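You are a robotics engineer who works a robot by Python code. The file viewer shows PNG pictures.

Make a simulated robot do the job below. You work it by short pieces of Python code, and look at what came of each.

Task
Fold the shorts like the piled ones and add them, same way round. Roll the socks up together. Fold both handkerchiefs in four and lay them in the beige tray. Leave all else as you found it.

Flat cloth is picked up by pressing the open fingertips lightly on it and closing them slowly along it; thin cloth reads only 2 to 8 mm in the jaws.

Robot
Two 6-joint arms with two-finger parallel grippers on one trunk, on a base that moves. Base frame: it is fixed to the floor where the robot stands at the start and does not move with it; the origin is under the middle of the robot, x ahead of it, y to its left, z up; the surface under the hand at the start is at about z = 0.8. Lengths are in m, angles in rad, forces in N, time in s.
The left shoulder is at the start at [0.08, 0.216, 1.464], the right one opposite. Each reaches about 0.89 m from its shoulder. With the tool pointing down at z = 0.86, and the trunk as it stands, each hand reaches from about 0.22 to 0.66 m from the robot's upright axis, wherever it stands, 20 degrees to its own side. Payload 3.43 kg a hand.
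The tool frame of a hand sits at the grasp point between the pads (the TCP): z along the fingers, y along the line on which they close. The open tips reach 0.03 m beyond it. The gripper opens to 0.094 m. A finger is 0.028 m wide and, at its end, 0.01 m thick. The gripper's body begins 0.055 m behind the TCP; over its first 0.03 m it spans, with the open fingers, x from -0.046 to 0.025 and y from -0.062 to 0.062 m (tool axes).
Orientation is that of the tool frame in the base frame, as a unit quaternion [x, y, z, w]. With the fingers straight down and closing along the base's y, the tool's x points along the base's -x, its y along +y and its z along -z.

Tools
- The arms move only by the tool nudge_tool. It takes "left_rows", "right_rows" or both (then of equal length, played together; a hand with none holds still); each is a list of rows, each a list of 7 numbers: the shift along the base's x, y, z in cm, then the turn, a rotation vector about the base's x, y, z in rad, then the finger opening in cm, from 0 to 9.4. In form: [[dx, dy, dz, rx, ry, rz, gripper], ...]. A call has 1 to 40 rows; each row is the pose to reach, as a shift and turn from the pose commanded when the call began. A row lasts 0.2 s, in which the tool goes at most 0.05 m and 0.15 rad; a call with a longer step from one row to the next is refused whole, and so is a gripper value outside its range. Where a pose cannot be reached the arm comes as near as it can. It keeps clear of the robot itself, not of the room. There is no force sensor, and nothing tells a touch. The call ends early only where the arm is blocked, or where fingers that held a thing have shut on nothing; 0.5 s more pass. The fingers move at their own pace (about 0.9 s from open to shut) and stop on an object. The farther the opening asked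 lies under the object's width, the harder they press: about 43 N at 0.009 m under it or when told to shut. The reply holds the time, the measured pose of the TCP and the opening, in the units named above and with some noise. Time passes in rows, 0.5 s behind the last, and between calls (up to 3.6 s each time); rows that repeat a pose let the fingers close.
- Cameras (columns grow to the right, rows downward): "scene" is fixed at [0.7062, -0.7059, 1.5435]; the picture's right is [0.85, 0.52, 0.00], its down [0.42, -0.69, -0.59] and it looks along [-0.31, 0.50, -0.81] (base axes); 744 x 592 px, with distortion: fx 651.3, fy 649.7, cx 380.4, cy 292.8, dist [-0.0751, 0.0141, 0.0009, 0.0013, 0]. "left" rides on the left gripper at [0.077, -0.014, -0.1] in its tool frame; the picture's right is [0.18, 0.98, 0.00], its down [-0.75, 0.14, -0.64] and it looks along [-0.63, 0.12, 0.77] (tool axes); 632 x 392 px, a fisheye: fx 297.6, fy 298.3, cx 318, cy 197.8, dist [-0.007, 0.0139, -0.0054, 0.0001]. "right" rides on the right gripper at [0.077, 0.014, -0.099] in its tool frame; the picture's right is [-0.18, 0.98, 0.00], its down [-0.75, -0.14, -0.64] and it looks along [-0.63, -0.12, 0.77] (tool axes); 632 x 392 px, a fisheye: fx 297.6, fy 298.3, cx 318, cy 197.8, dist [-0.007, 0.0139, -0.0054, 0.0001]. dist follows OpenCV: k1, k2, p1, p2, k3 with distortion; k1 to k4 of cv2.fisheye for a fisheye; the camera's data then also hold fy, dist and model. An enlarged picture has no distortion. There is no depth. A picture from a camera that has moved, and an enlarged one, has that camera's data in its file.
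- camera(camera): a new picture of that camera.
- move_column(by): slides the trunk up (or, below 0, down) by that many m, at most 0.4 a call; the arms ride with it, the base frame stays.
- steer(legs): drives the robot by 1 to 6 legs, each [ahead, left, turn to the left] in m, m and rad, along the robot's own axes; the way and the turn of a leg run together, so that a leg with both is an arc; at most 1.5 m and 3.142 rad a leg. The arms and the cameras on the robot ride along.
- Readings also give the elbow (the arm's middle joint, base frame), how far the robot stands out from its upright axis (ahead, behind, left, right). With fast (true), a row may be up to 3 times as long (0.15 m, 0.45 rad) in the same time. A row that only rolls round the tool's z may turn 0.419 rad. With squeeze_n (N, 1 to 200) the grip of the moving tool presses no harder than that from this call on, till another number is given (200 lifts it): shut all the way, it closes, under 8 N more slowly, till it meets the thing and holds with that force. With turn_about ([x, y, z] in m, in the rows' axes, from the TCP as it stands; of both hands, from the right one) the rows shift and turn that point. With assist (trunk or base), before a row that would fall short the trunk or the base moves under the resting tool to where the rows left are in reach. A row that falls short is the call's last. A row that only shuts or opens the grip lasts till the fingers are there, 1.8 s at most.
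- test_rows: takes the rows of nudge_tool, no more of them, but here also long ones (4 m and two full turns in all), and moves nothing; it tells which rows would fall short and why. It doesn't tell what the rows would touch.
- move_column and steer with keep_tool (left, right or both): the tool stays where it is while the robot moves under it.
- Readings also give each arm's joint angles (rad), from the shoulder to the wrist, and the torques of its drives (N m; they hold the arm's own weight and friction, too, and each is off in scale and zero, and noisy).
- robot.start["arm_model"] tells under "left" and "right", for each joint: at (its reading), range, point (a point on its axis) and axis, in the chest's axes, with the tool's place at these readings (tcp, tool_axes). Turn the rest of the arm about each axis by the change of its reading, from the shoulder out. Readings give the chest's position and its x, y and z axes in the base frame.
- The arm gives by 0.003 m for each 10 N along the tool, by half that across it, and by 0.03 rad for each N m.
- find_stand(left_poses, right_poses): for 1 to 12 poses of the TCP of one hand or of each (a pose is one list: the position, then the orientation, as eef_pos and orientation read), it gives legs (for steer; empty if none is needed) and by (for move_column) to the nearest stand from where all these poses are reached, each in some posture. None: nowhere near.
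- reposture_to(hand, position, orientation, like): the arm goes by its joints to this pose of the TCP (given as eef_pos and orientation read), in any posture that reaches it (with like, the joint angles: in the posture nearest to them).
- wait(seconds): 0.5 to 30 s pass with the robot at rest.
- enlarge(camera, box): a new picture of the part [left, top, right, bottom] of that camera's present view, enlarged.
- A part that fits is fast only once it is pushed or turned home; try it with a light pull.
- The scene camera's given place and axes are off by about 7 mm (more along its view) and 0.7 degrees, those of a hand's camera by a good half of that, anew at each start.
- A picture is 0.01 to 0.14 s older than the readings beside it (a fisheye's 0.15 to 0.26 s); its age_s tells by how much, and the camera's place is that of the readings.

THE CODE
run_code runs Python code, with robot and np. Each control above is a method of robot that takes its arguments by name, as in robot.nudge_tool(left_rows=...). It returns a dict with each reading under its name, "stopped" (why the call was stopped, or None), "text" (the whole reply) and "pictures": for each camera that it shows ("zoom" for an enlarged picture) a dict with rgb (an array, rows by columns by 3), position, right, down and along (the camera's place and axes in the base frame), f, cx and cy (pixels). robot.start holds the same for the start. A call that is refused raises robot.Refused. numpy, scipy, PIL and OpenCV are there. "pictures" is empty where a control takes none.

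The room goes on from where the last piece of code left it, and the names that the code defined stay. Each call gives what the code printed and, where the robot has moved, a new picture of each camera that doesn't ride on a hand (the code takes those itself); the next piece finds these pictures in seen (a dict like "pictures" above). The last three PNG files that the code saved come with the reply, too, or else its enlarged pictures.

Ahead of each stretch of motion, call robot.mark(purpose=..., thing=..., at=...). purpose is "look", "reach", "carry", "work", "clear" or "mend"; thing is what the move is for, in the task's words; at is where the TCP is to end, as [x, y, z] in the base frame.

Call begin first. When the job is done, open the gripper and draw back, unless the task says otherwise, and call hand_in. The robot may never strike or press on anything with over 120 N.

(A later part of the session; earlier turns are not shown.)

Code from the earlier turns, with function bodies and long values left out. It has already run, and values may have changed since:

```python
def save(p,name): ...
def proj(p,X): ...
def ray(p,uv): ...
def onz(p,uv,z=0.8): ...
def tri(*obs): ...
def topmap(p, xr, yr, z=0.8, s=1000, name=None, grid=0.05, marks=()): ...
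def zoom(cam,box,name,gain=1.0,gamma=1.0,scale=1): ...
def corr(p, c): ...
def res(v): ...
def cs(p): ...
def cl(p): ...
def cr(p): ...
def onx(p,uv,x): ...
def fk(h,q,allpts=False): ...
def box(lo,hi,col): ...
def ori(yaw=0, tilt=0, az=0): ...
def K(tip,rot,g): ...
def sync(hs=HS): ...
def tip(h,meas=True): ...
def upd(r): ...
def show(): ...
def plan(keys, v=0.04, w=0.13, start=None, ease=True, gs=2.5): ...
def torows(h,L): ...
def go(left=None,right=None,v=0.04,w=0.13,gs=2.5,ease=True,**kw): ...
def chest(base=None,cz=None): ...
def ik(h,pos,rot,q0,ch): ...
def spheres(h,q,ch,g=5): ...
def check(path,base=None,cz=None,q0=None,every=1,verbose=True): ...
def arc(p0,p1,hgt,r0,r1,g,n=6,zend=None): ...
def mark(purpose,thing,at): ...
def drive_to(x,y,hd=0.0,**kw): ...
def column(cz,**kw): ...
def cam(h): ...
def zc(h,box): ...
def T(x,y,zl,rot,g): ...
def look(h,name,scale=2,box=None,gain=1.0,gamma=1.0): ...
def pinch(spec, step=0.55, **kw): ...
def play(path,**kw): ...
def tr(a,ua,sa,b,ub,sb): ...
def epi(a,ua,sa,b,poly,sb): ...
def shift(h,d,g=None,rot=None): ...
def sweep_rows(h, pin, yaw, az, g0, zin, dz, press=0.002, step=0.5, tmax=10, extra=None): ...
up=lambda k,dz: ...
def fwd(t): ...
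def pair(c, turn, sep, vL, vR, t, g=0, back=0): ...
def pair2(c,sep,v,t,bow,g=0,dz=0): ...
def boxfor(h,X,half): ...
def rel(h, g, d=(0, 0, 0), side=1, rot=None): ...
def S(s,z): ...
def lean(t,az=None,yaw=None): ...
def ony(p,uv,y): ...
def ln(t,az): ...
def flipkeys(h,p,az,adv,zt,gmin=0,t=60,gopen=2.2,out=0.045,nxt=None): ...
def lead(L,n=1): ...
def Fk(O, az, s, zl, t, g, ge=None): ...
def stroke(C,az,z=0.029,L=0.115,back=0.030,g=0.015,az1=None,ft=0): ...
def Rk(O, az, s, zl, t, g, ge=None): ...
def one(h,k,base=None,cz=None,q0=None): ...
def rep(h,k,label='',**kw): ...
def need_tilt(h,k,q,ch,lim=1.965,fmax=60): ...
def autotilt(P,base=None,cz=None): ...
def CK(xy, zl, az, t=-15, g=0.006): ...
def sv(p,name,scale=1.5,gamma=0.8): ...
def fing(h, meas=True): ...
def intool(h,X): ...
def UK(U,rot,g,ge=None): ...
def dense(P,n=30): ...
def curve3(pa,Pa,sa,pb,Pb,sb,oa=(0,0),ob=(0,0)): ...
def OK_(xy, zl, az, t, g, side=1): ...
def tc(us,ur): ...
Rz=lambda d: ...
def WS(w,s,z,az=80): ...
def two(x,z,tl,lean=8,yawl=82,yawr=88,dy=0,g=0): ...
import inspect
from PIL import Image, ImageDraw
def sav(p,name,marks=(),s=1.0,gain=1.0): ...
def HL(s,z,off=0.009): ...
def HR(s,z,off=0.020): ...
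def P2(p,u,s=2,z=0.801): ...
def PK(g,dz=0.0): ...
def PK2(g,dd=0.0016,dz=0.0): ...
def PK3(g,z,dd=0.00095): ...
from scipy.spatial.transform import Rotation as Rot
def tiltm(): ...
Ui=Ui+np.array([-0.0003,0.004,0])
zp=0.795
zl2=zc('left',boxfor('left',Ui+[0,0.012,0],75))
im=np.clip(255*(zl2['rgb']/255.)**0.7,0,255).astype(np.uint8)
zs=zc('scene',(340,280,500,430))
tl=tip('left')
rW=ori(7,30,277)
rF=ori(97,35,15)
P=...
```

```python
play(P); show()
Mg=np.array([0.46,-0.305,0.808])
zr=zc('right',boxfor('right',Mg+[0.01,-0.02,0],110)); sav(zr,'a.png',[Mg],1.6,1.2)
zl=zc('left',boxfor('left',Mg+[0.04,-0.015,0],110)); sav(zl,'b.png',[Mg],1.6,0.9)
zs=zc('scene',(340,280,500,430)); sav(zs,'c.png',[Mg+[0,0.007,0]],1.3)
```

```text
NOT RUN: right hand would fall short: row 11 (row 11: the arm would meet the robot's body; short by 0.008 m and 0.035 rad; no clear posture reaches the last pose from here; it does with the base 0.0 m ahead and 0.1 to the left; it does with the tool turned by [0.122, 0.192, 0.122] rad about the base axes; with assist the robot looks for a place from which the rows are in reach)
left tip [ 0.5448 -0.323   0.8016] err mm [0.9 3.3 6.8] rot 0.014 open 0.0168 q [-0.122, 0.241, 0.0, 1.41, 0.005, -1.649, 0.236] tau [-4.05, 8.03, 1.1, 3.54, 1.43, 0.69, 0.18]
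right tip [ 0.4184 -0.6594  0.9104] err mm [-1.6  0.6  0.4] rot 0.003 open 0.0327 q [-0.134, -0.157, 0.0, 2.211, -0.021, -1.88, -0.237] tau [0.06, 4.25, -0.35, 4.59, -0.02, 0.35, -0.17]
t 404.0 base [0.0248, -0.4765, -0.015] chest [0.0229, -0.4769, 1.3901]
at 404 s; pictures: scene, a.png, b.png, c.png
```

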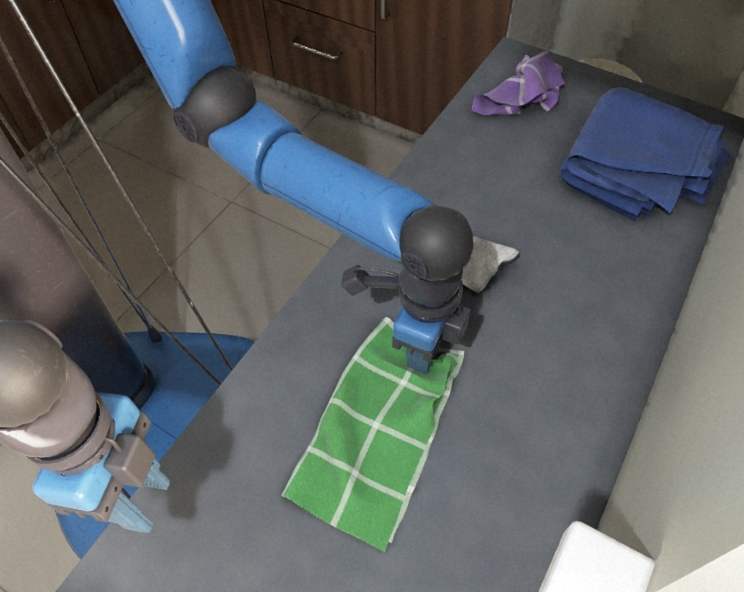

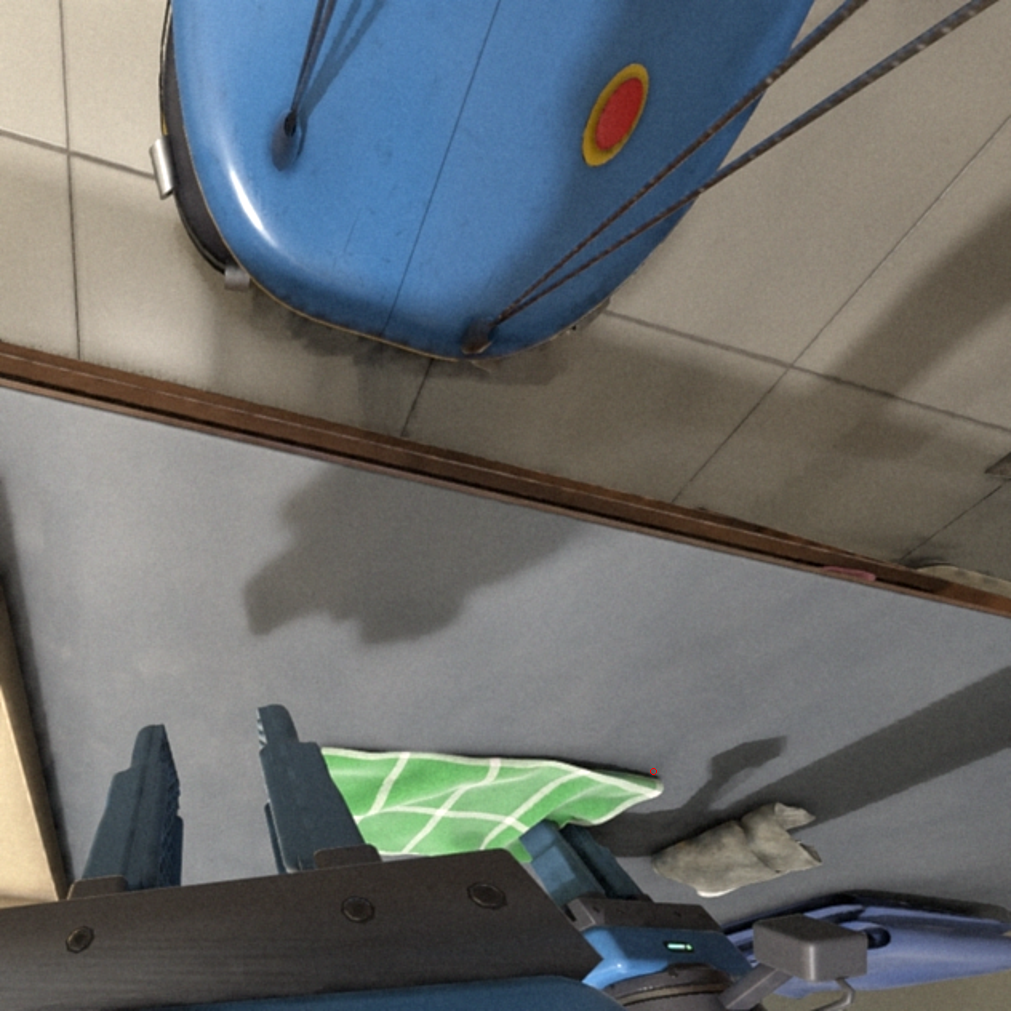

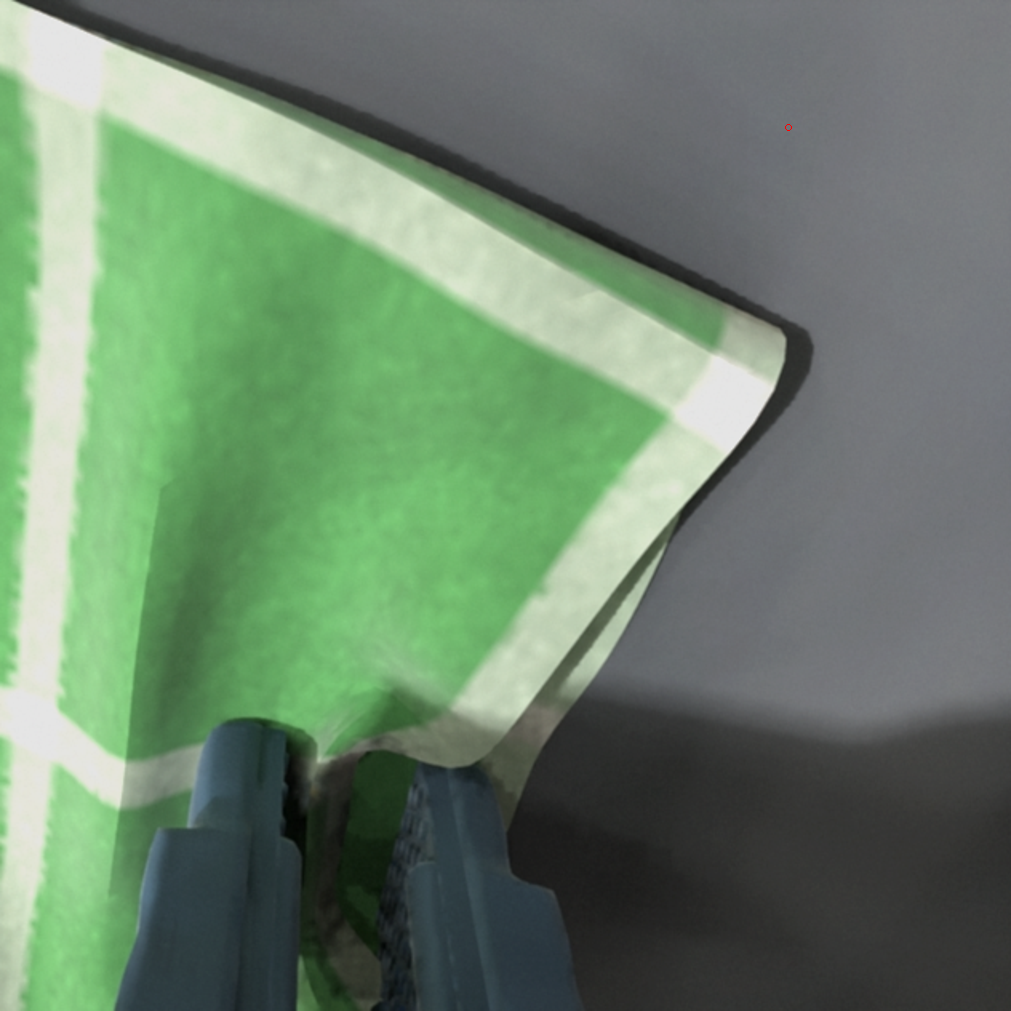

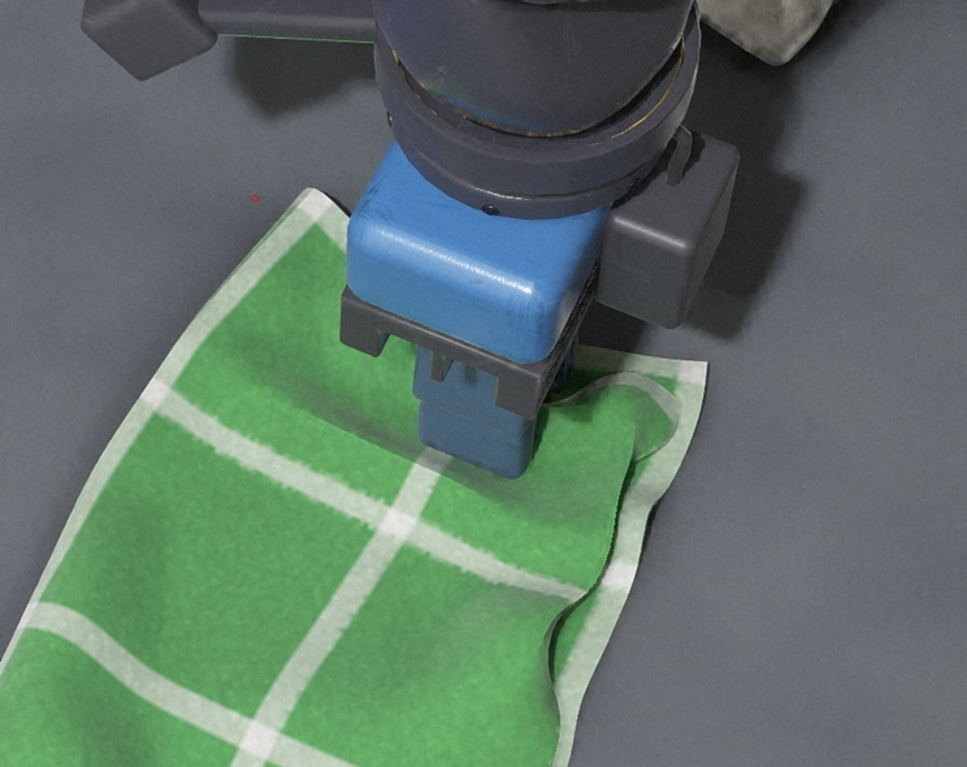

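```python
print('M tri',tr(zl,(783,335),1.6,zs,(310,187),1.3))
print('stripe x',tr(zl,(58,50),1.6,zs,(152,392),1.3))
for u in[(100,38),(400,152),(600,245),(780,330)]: print(P2(zl,u,1.6,0.806).round(4))
for u in[(660,535),(600,660),(545,745),(510,830)]: print('bot',P2(zl,u,1.6,0.801).round(4))
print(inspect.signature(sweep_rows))
```

```text
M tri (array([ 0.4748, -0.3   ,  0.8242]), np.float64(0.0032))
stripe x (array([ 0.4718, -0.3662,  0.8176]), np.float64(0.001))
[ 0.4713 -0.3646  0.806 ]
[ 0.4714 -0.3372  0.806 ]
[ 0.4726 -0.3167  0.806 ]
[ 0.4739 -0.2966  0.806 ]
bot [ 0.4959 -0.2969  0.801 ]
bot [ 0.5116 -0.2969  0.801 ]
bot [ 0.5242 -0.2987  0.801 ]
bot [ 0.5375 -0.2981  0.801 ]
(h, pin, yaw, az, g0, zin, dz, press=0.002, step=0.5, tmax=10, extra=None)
at 404 s; pictures: none, as the robot has not moved
```

```python
rF=ori(90,2,0)
mark('mend','green handkerchief, fold corner',[0.479,-0.316,0.802])
rW=ori(7,34,277)
P=plan(dict(left=[K([tl[0],tl[1]-0.001,0.825],ori(6,1,276),2.0),K([0.55,-0.285,0.87],ori(7,18,277),2.6),K([0.555,-0.245,0.895],rW,3.0),K([0.555,-0.235,0.90],rW,3.0)],
            right=[K([0.42,-0.62,0.905],fwd(12)*ori(32,0,0),3.2),K([0.44,-0.49,0.885],ori(62,9,0),3.1),K([0.47,-0.355,0.86],ori(86,4,0),3.0),K([0.478,-0.318,0.832],rF,3.0)]),v=0.04,w=0.14)
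check(P,every=3)
```

```text
0 | l [-0.12  0.23  1.44  0.02 -1.67  0.24] e0.000 wall0.219 sill0.26 tab0.084 | r [-0.18 -0.16  2.20 -0.03 -1.86 -0.27] e0.000 wall0.367 sill0.31 tab0.182 | gap 0.231
 3 | l [ 0.00  0.23  1.58  0.18 -1.78  0.16] e0.000 wall0.218 sill0.27 tab0.122 | r [-0.47 -0.07  2.07 -0.08 -1.84 -0.41] e0.000 wall0.350 sill0.29 tab0.167 | gap 0.183
 6 | l [ 0.21  0.25  1.59  0.42 -1.84  0.05] e0.000 wall0.217 sill0.31 tab0.135 | r [-0.68  0.16  1.76 -0.08 -1.81 -0.58] e0.000 wall0.315 sill0.27 tab0.151 | gap 0.133
 9 | l [ 0.36  0.29  1.51  0.61 -1.89 -0.05] e0.000 wall0.216 sill0.35 tab0.138 | r [-0.80  0.44  1.25 -0.04 -1.66 -0.76] e0.000 wall0.279 sill0.30 tab0.123 | gap 0.064
10 | l [ 0.37  0.30  1.51  0.61 -1.90 -0.05] e0.000 wall0.216 sill0.36 tab0.140 | r [-0.81  0.50  1.11 -0.02 -1.59 -0.78] e0.000 wall0.274 sill0.31 tab0.109 | gap 0.045
at 404 s; pictures: none, as the robot has not moved
```

```python
play(P); show()
Mg=np.array([0.474,-0.300,0.814])
zr=zc('right',boxfor('right',Mg+[0.015,-0.02,0],90)); sav(zr,'a.png',[Mg],1.6,1.2)
zl=zc('left',boxfor('left',Mg+[0.04,-0.015,0],80)); sav(zl,'b.png',[Mg],1.6,0.9)
```

```text
left tip [ 0.5553 -0.2352  0.8993] err mm [ 0.3 -0.2 -0.7] rot 0.007 open 0.0303 q [0.361, 0.298, 0.0, 1.515, 0.607, -1.895, -0.054] tau [-1.23, 14.32, 1.16, 8.05, 0.61, -0.04, 0.17]
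right tip [ 0.4773 -0.318   0.832 ] err mm [-0.7  0.   0. ] rot 0.001 open 0.0297 q [-0.81, 0.499, 0.0, 1.115, -0.023, -1.59, -0.775] tau [0.5, 14.36, -0.06, 4.83, 0.03, 0.25, -0.19]
t 406.8 base [0.0248, -0.4767, -0.015] chest [0.025, -0.4776, 1.39]
at 407 s; pictures: scene, a.png, b.png
```

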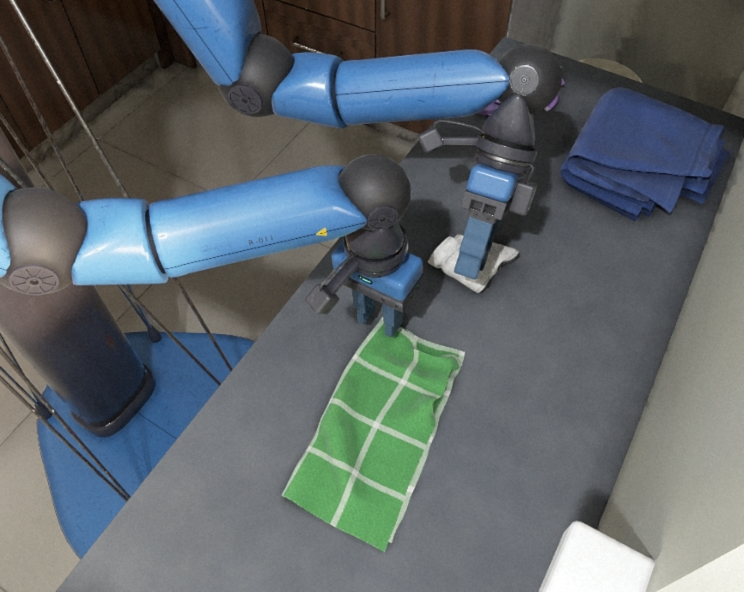

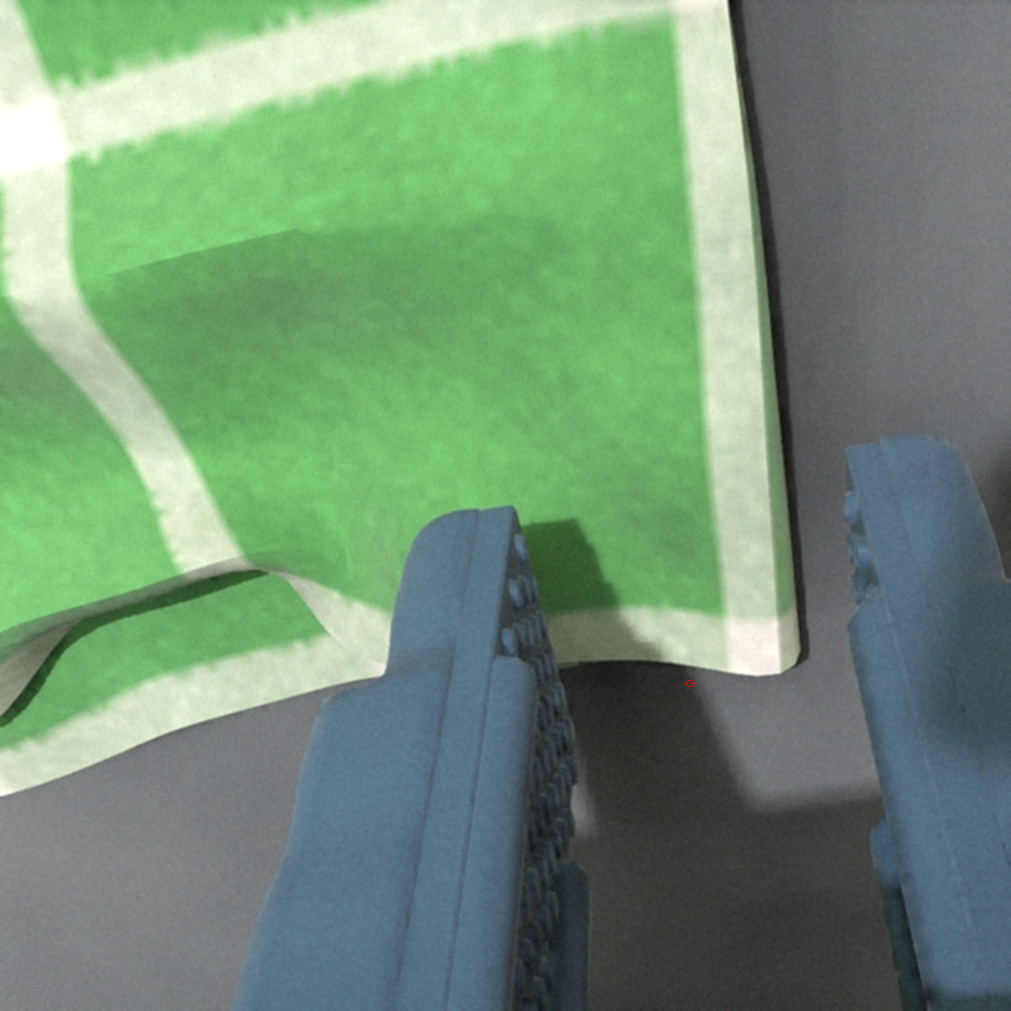

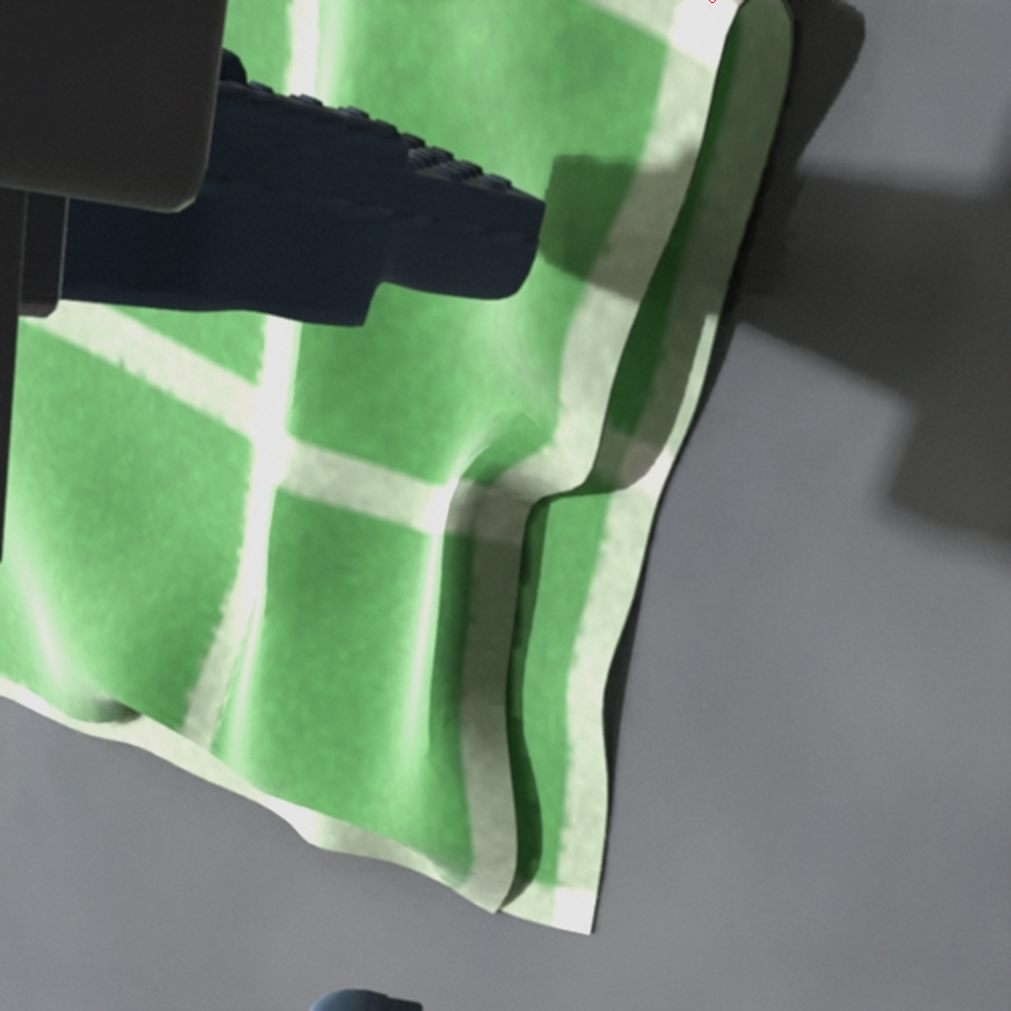

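```python
print(P2(zr,(800,660),1.6,0.812), P2(zr,(775,400),1.6,0.81))
c=np.array([0.477,-0.317,0.8003])
go(right=[K(c+[0,0,0.008],rF,3.0),K(c,rF,3.0)],v=0.012)
zr=zc('right',boxfor('right',c,80)); sav(zr,'a.png',[],1.4,1.2)
go(right=[K(c+[0.0015,0,0],rF,2.4),K(c+[0.003,0,0],rF,1.8),K(c+[0.0045,0,0],rF,1.2),K(c+[0.006,0,0.0003],rF,0.6),K(c+[0.007,0,0.001],rF,0.0)],v=0.01,gs=0.6,ease=False)
show()
zr=zc('right',boxfor('right',c,80)); sav(zr,'b.png',[],1.4,1.2)
zl=zc('left',boxfor('left',Mg+[0.03,-0.015,0],90)); sav(zl,'c.png',[],1.6,0.9)
```

```text
[ 0.4606 -0.2998  0.812 ] [ 0.4596 -0.3317  0.81  ]
left tip [ 0.5551 -0.2351  0.8993] err mm [ 0.1 -0.1 -0.7] rot 0.007 open 0.0303 q [0.361, 0.298, 0.0, 1.515, 0.607, -1.895, -0.054] tau [-0.84, 14.29, 0.99, 8.19, 0.71, 0.0, 0.13]
right tip [ 0.4824 -0.3166  0.8015] err mm [-1.6  0.4  0.2] rot 0.008 open 0.0019 q [-0.801, 0.536, 0.0, 0.96, -0.017, -1.473, -0.782] tau [1.07, 14.65, -0.05, 4.06, -0.47, 0.69, -0.16]
t 409.0 base [0.0248, -0.4767, -0.015] chest [0.0247, -0.4774, 1.39]
at 409 s; pictures: scene, a.png, b.png, c.png
```

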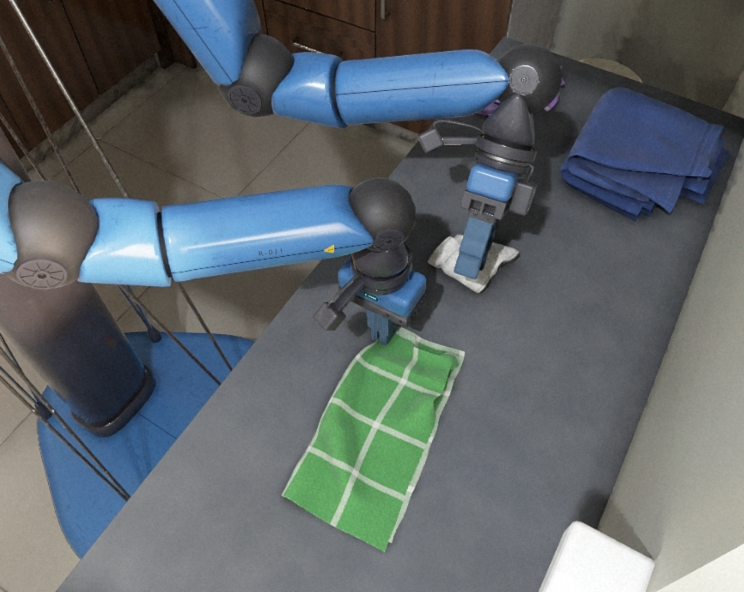

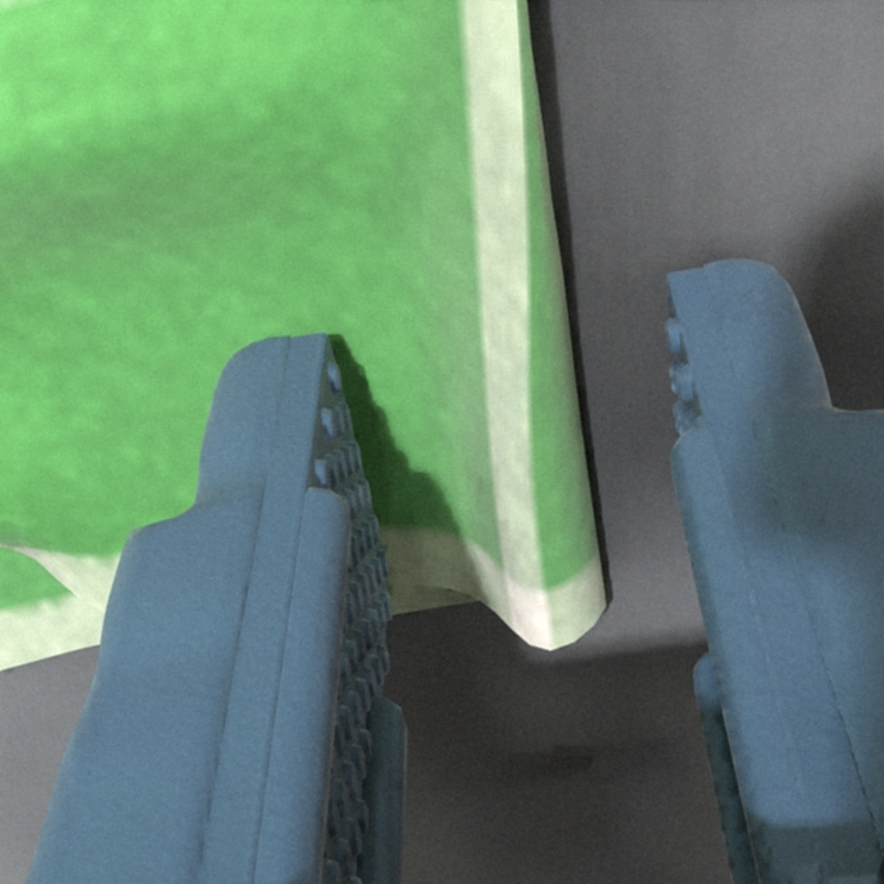

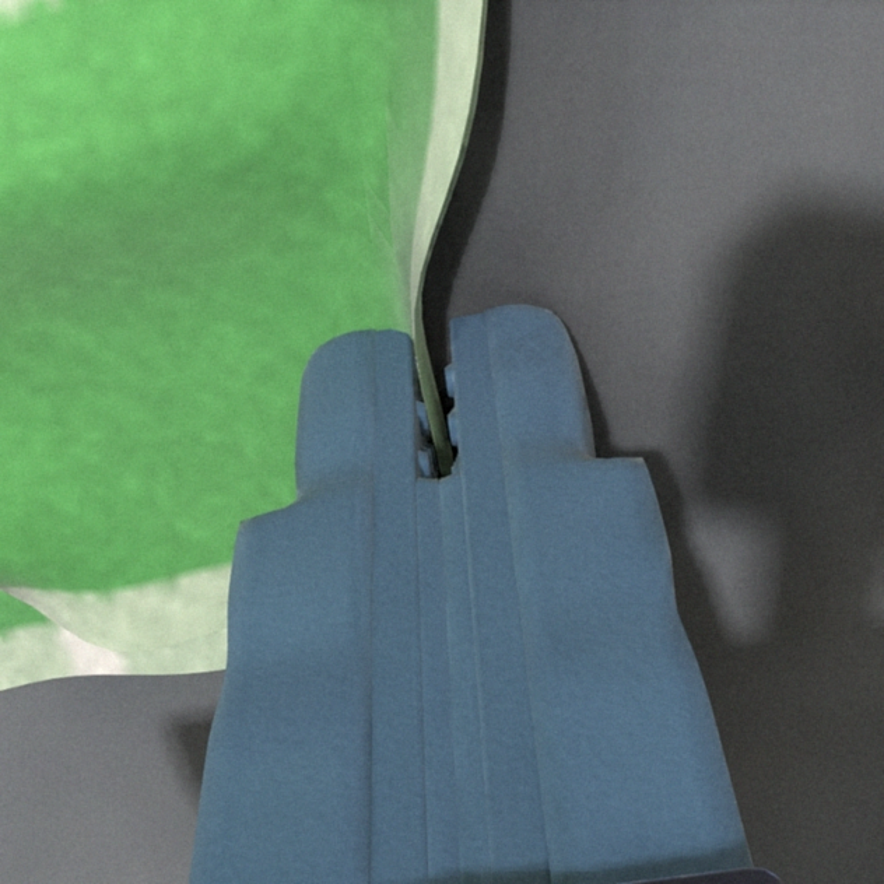

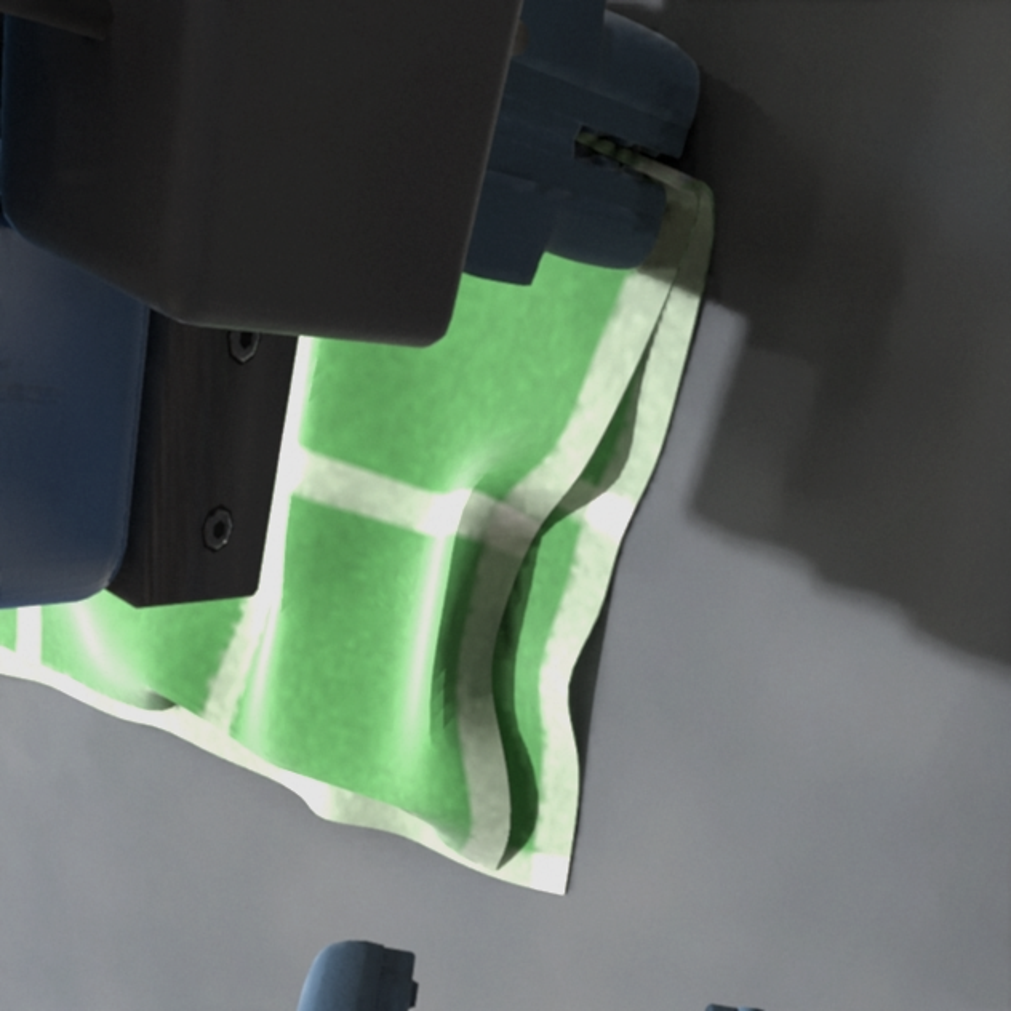

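```python
mark('work','green handkerchief',[0.467,-0.345,0.872])
rM=ln(26,90)*fwd(28)*ori(90,0,0)
print(rM.as_matrix().round(2))
P=plan(dict(right=[K([0.479,-0.32,0.825],ln(8,90)*fwd(10)*ori(90,0,0),0),K([0.467,-0.343,0.872],rM,0)]),v=0.02,w=0.12)
check(P,every=3); play(P); show()
pl=look('left','a.png',2)
zs=zc('scene',(340,280,500,430)); sav(zs,'c.png',[],1.3)
zl=zc('left',boxfor('left',np.array([0.52,-0.32,0.835]),110)); sav(zl,'b.png',[],1.6,0.9)
```

```text
[[ 0.    0.88 -0.47]
 [-0.9   0.21  0.39]
 [ 0.44  0.42  0.79]]
 0 | r [-0.78  0.58  0.88  0.02 -1.48 -0.80] e0.000 wall0.261 sill0.30 tab0.078 | gap 0.029
 3 | r [-0.70  0.91  0.22  0.23 -1.37 -0.93] e0.013 wall0.219 sill0.24 tab0.067 | gap 0.023
 6 | r [-0.63  0.91  0.22  0.38 -1.49 -0.97] e0.058 wall0.198 sill0.21 tab0.067 | gap 0.039
 9 | r [-0.57  0.89  0.22  0.52 -1.61 -0.95] e0.103 wall0.186 sill0.18 tab0.065 | gap 0.058
12 | r [-0.52  0.85  0.22  0.68 -1.72 -0.89] e0.148 wall0.182 sill0.16 tab0.060 | gap 0.078
15 | r [-0.47  0.81  0.22  0.87 -1.82 -0.75] e0.188 wall0.188 sill0.16 tab0.054 | gap 0.100
18 | r [-0.43  0.73  0.22  1.16 -1.90 -0.51] e0.221 wall0.208 sill0.18 tab0.048 | gap 0.124
21 | r [-0.40  0.61  0.22  1.60 -1.93 -0.13] e0.240 wall0.256 sill0.25 tab0.030 | gap 0.147
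24 | r [-0.47  0.48  0.22  2.18 -1.88  0.33] e0.237 wall0.330 sill0.32 tab-0.025 | gap 0.151
27 | r [-0.58  0.41  0.22  2.59 -1.80  0.59] e0.215 wall0.342 sill0.34 tab-0.049 | gap 0.139
30 | r [-0.42  0.50  0.22  2.09 -1.91  0.45] e0.169 wall0.314 sill0.30 tab-0.016 | gap 0.153
31 | r [-0.40  0.52  0.22  2.01 -1.93  0.43] e0.160 wall0.301 sill0.29 tab-0.009 | gap 0.155
NOT RUN: right hand would fall short: row 4, 5, 6, 7, 8, 9, 10, 11, 12, 13, 14, 15, 16, 17, 18, 19, 20, 21, 22, 23, 24, 25, 26, 27, 28, 29, 30, 31, 32 (row 4: the arm is stretched; short by 0.003 m and 0.105 rad; the last pose is in reach with the trunk moved by -0.4 m; with assist the robot looks for a place from which the rows are in reach)
left tip [ 0.5551 -0.2351  0.8993] err mm [ 0.1 -0.1 -0.7] rot 0.007 open 0.0303 q [0.361, 0.298, 0.0, 1.515, 0.607, -1.895, -0.054] tau [-0.84, 14.29, 0.99, 8.19, 0.71, 0.0, 0.13]
right tip [ 0.4824 -0.3166  0.8015] err mm [-1.6  0.4  0.2] rot 0.008 open 0.0019 q [-0.801, 0.536, 0.0, 0.96, -0.017, -1.473, -0.782] tau [1.07, 14.65, -0.05, 4.06, -0.47, 0.69, -0.16]
t 409.0 base [0.0248, -0.4767, -0.015] chest [0.0247, -0.4774, 1.39]
at 409 s; pictures: scene, a.png, c.png, b.png
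```

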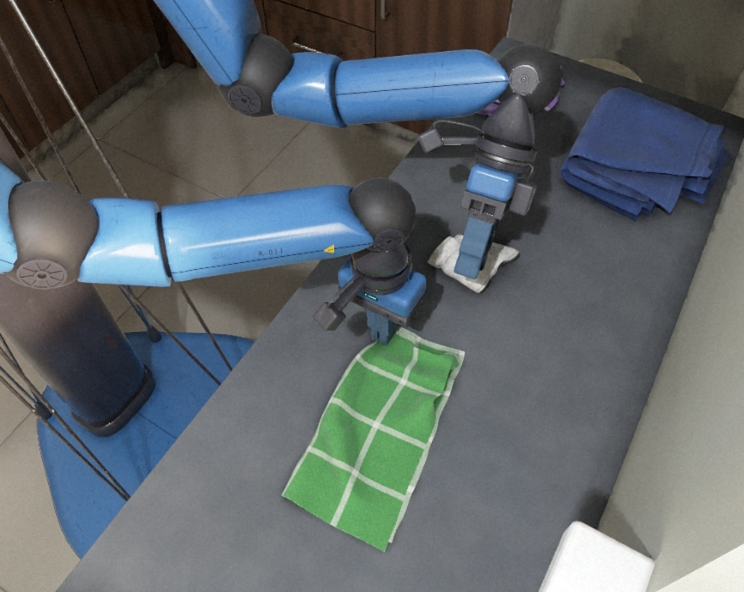

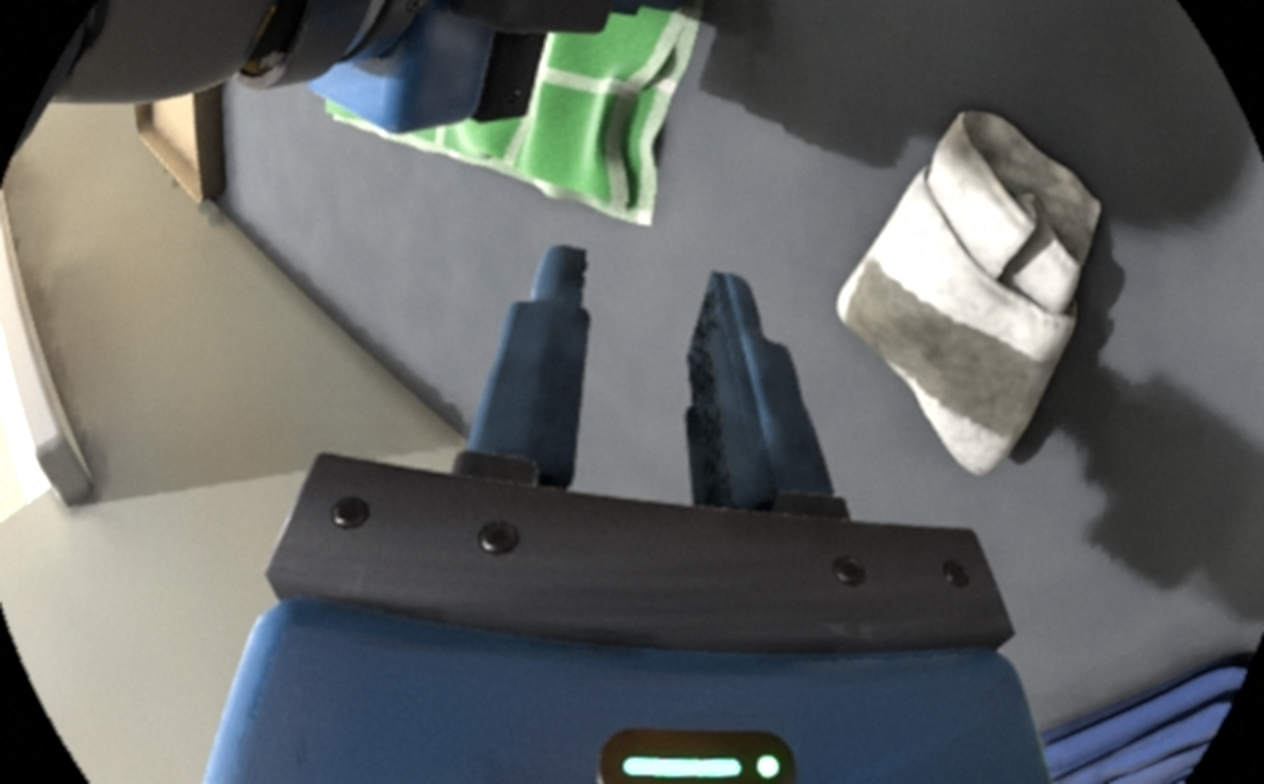

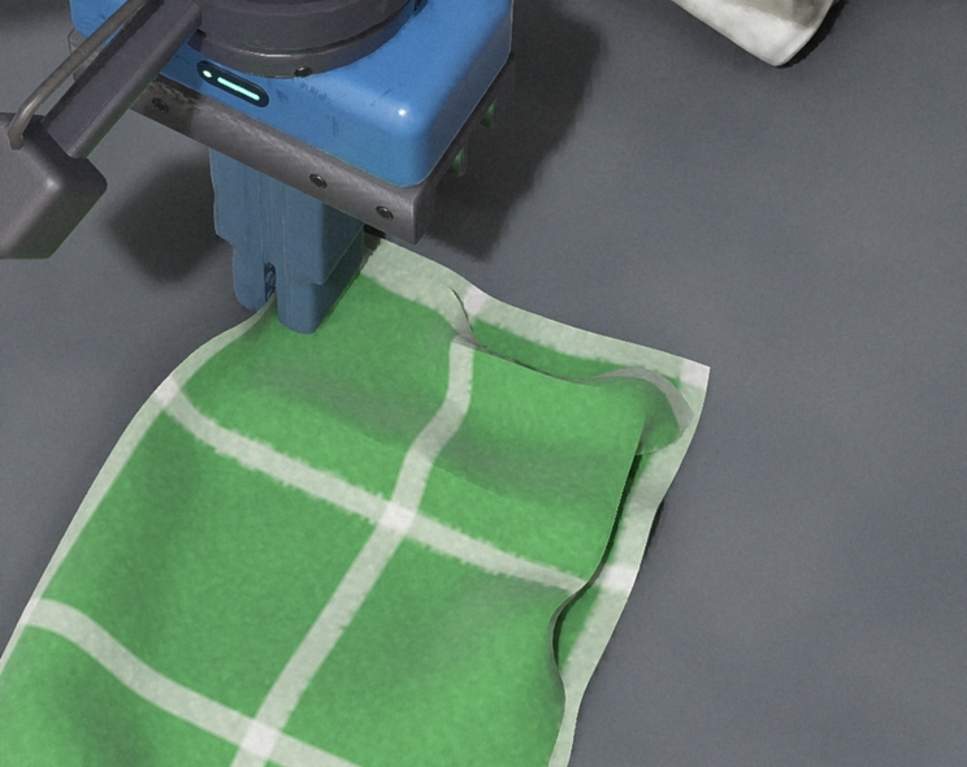

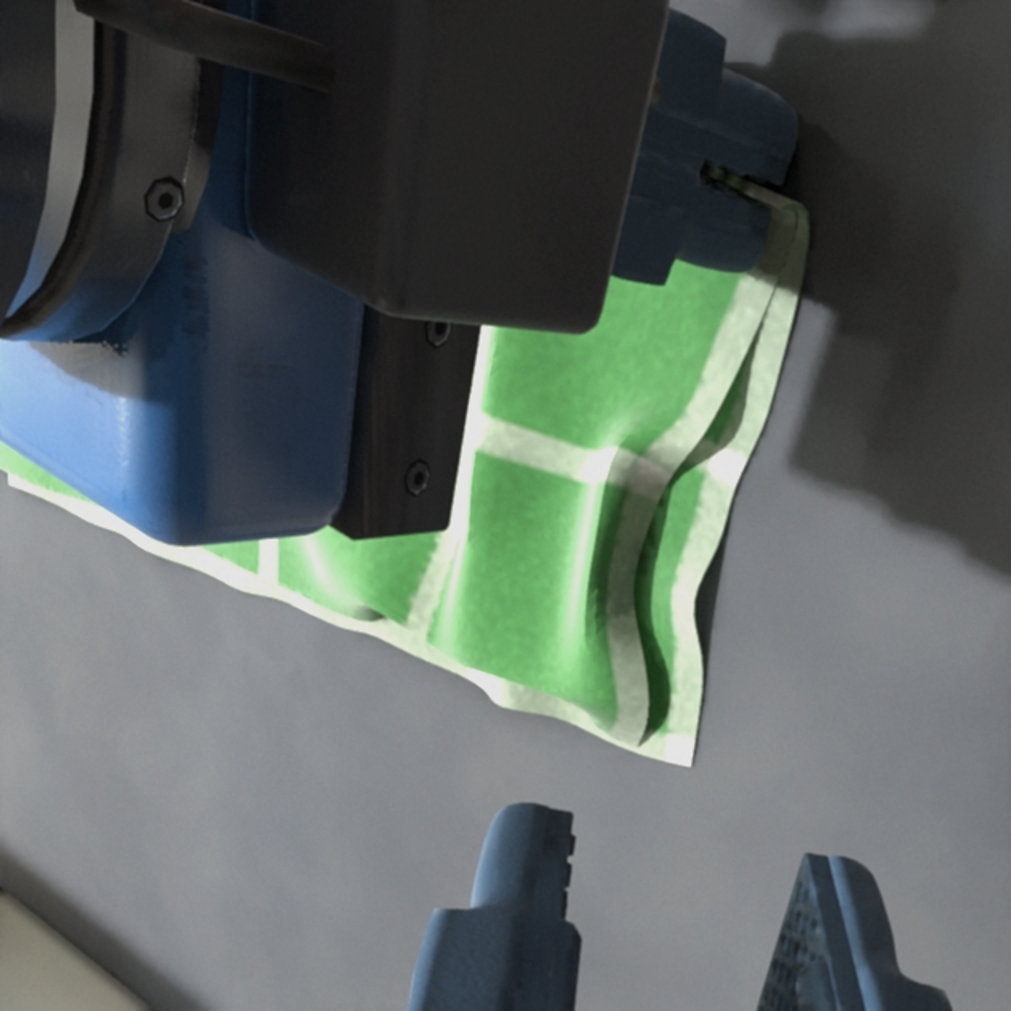

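```python
def Rx(d): return Rot.from_rotvec([np.radians(d),0,0])
rM=Rx(26)*fwd(28)*ori(90,0,0)
print(rM.as_matrix().round(2))
P=plan(dict(right=[K([0.479,-0.32,0.825],Rx(8)*fwd(10)*ori(90,0,0),0),K([0.467,-0.343,0.872],rM,0)]),v=0.02,w=0.12)
check(P,every=3)
assert rM.as_matrix()[2,2]<-0.7
play(P); show()
pl=look('left','a.png',2)
zs=zc('scene',(340,280,500,430)); sav(zs,'c.png',[],1.3)
zl=zc('left',boxfor('left',np.array([0.52,-0.32,0.835]),110)); sav(zl,'b.png',[],1.6,0.9)
```

```text
[[-0.   -0.88  0.47]
 [-0.9   0.21  0.39]
 [-0.44 -0.42 -0.79]]
 0 | r [-0.80  0.47  1.10 -0.03 -1.47 -0.78] e0.000 wall0.275 sill0.31 tab0.084 | gap 0.040
 3 | r [-0.81  0.16  1.60 -0.05 -1.30 -0.71] e0.000 wall0.316 sill0.31 tab0.107 | gap 0.104
 5 | r [-0.81  0.02  1.76 -0.07 -1.13 -0.65] e0.000 wall0.336 sill0.31 tab0.113 | gap 0.113
left tip [ 0.5556 -0.2349  0.8991] err mm [ 0.6  0.1 -0.9] rot 0.007 open 0.0303 q [0.361, 0.298, 0.0, 1.515, 0.607, -1.895, -0.054] tau [-0.97, 13.76, 0.95, 8.63, 0.65, 0.0, 0.17]
right tip [ 0.4673 -0.3428  0.8712] err mm [ 0.3  0.2 -0.8] rot 0.006 open 0.0019 q [-0.808, 0.023, 0.0, 1.756, -0.07, -1.127, -0.656] tau [-0.14, 7.64, -0.15, 5.74, -0.22, 1.0, -0.11]
t 410.7 base [0.0248, -0.4767, -0.015] chest [0.0254, -0.4772, 1.3901]
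at 411 s; pictures: scene, a.png, c.png, b.png
```

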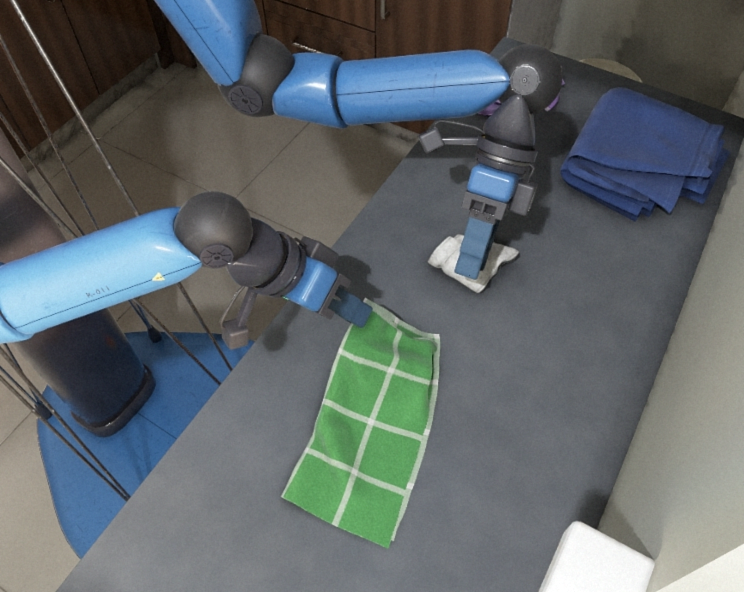

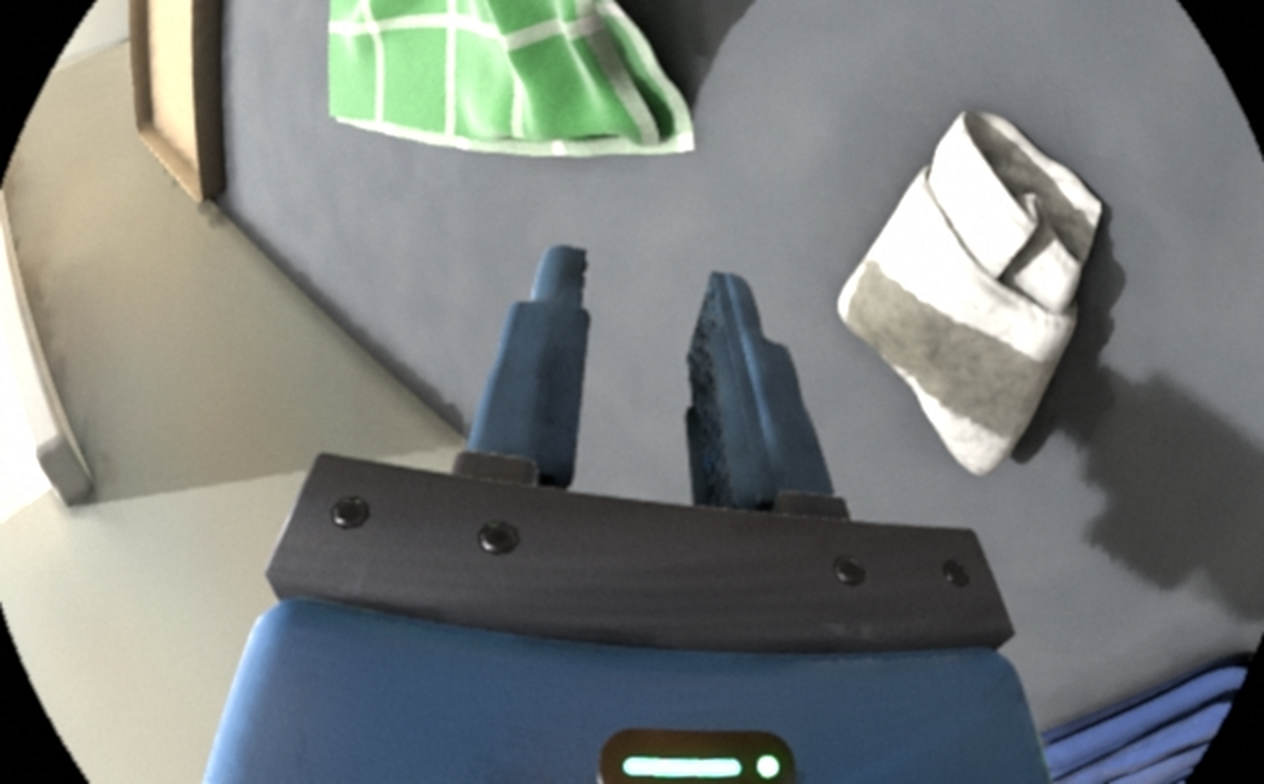

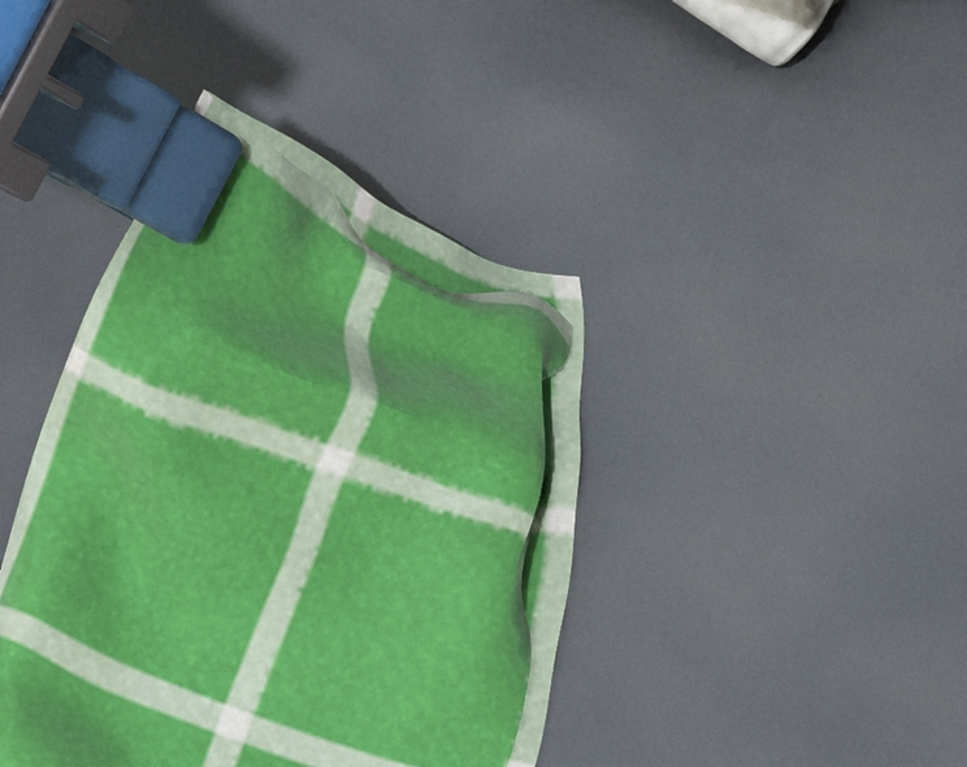

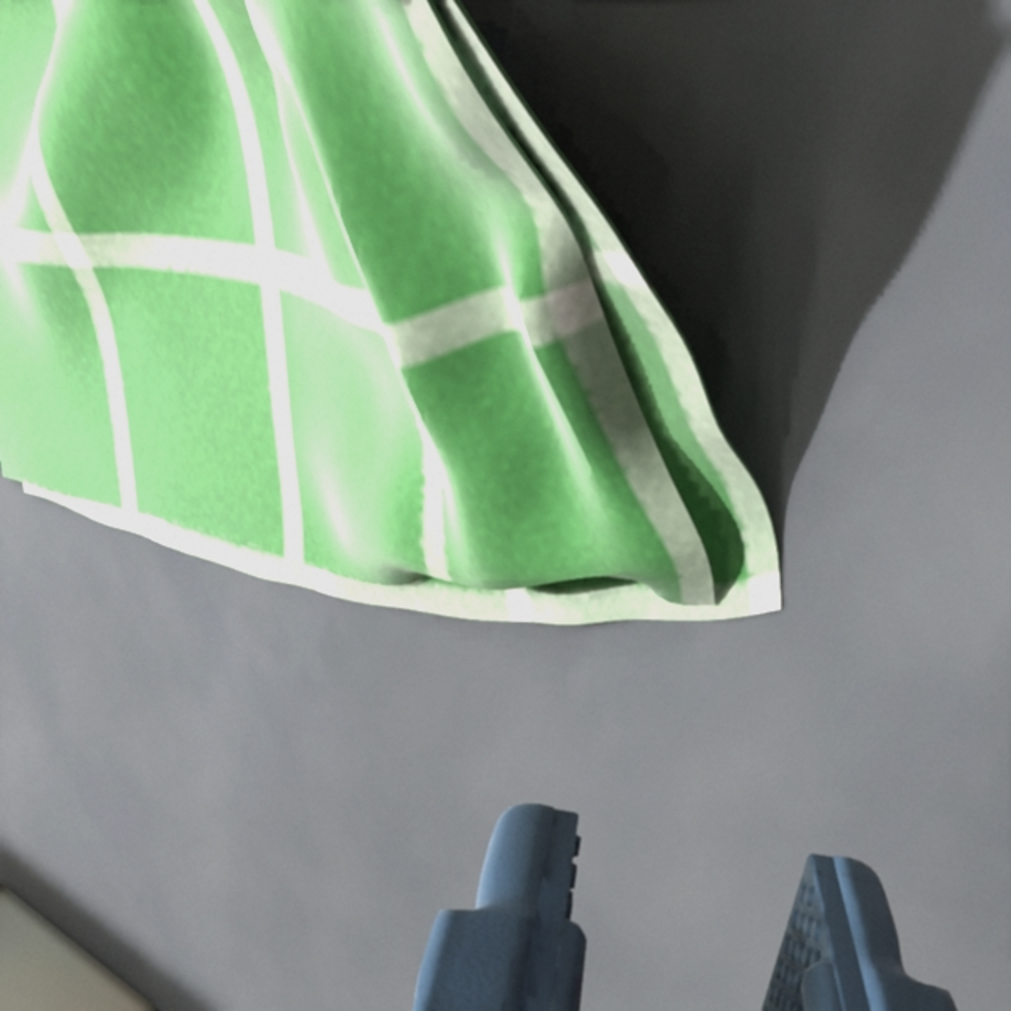

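```python
def shifted(p,d):
    q=dict(p); q['position']=np.array(p['position'])+np.array(d); return q
zs_=shifted(zs,(-0.001,-0.0065,0))
for nm,a,b in [('bot stripe',(622,262),(368,197)),('O',(780,608),(580,277)),('top stripe edge',(600,305),(380,256)),('cross',(392,345),(335,460)),('cross2',(270,268),(232,722)),('f1',(520,620),(572,520)),('B',(712,602),(572,335))]:
    X,e=tr(zl,a,1.6,zs_,b,1.3); print(nm,X.round(4),round(e,4))
Pa=[(450,0),(530,125),(622,255),(690,355),(720,425),(765,495),(780,608)]
Pb=[(205,90),(260,125),(330,165),(368,195),(430,228),(500,267),(580,277)]
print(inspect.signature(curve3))
try: print(np.round(curve3(zl,Pa,1.6,zs_,Pb,1.3,0,0),4))
except Exception as e: print(e)
```

```text
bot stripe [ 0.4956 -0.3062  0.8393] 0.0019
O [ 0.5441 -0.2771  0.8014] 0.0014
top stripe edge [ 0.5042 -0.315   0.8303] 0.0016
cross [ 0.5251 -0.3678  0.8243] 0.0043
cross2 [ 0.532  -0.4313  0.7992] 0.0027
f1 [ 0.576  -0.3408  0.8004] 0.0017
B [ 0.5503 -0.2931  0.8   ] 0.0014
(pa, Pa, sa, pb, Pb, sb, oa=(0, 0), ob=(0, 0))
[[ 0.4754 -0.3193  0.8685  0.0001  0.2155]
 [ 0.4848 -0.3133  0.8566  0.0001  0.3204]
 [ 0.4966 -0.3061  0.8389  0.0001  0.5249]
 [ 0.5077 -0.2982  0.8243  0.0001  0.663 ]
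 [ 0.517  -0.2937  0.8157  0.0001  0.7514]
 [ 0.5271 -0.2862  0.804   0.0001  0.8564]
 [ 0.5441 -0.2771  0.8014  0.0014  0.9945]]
at 411 s; pictures: none, as the robot has not moved
```

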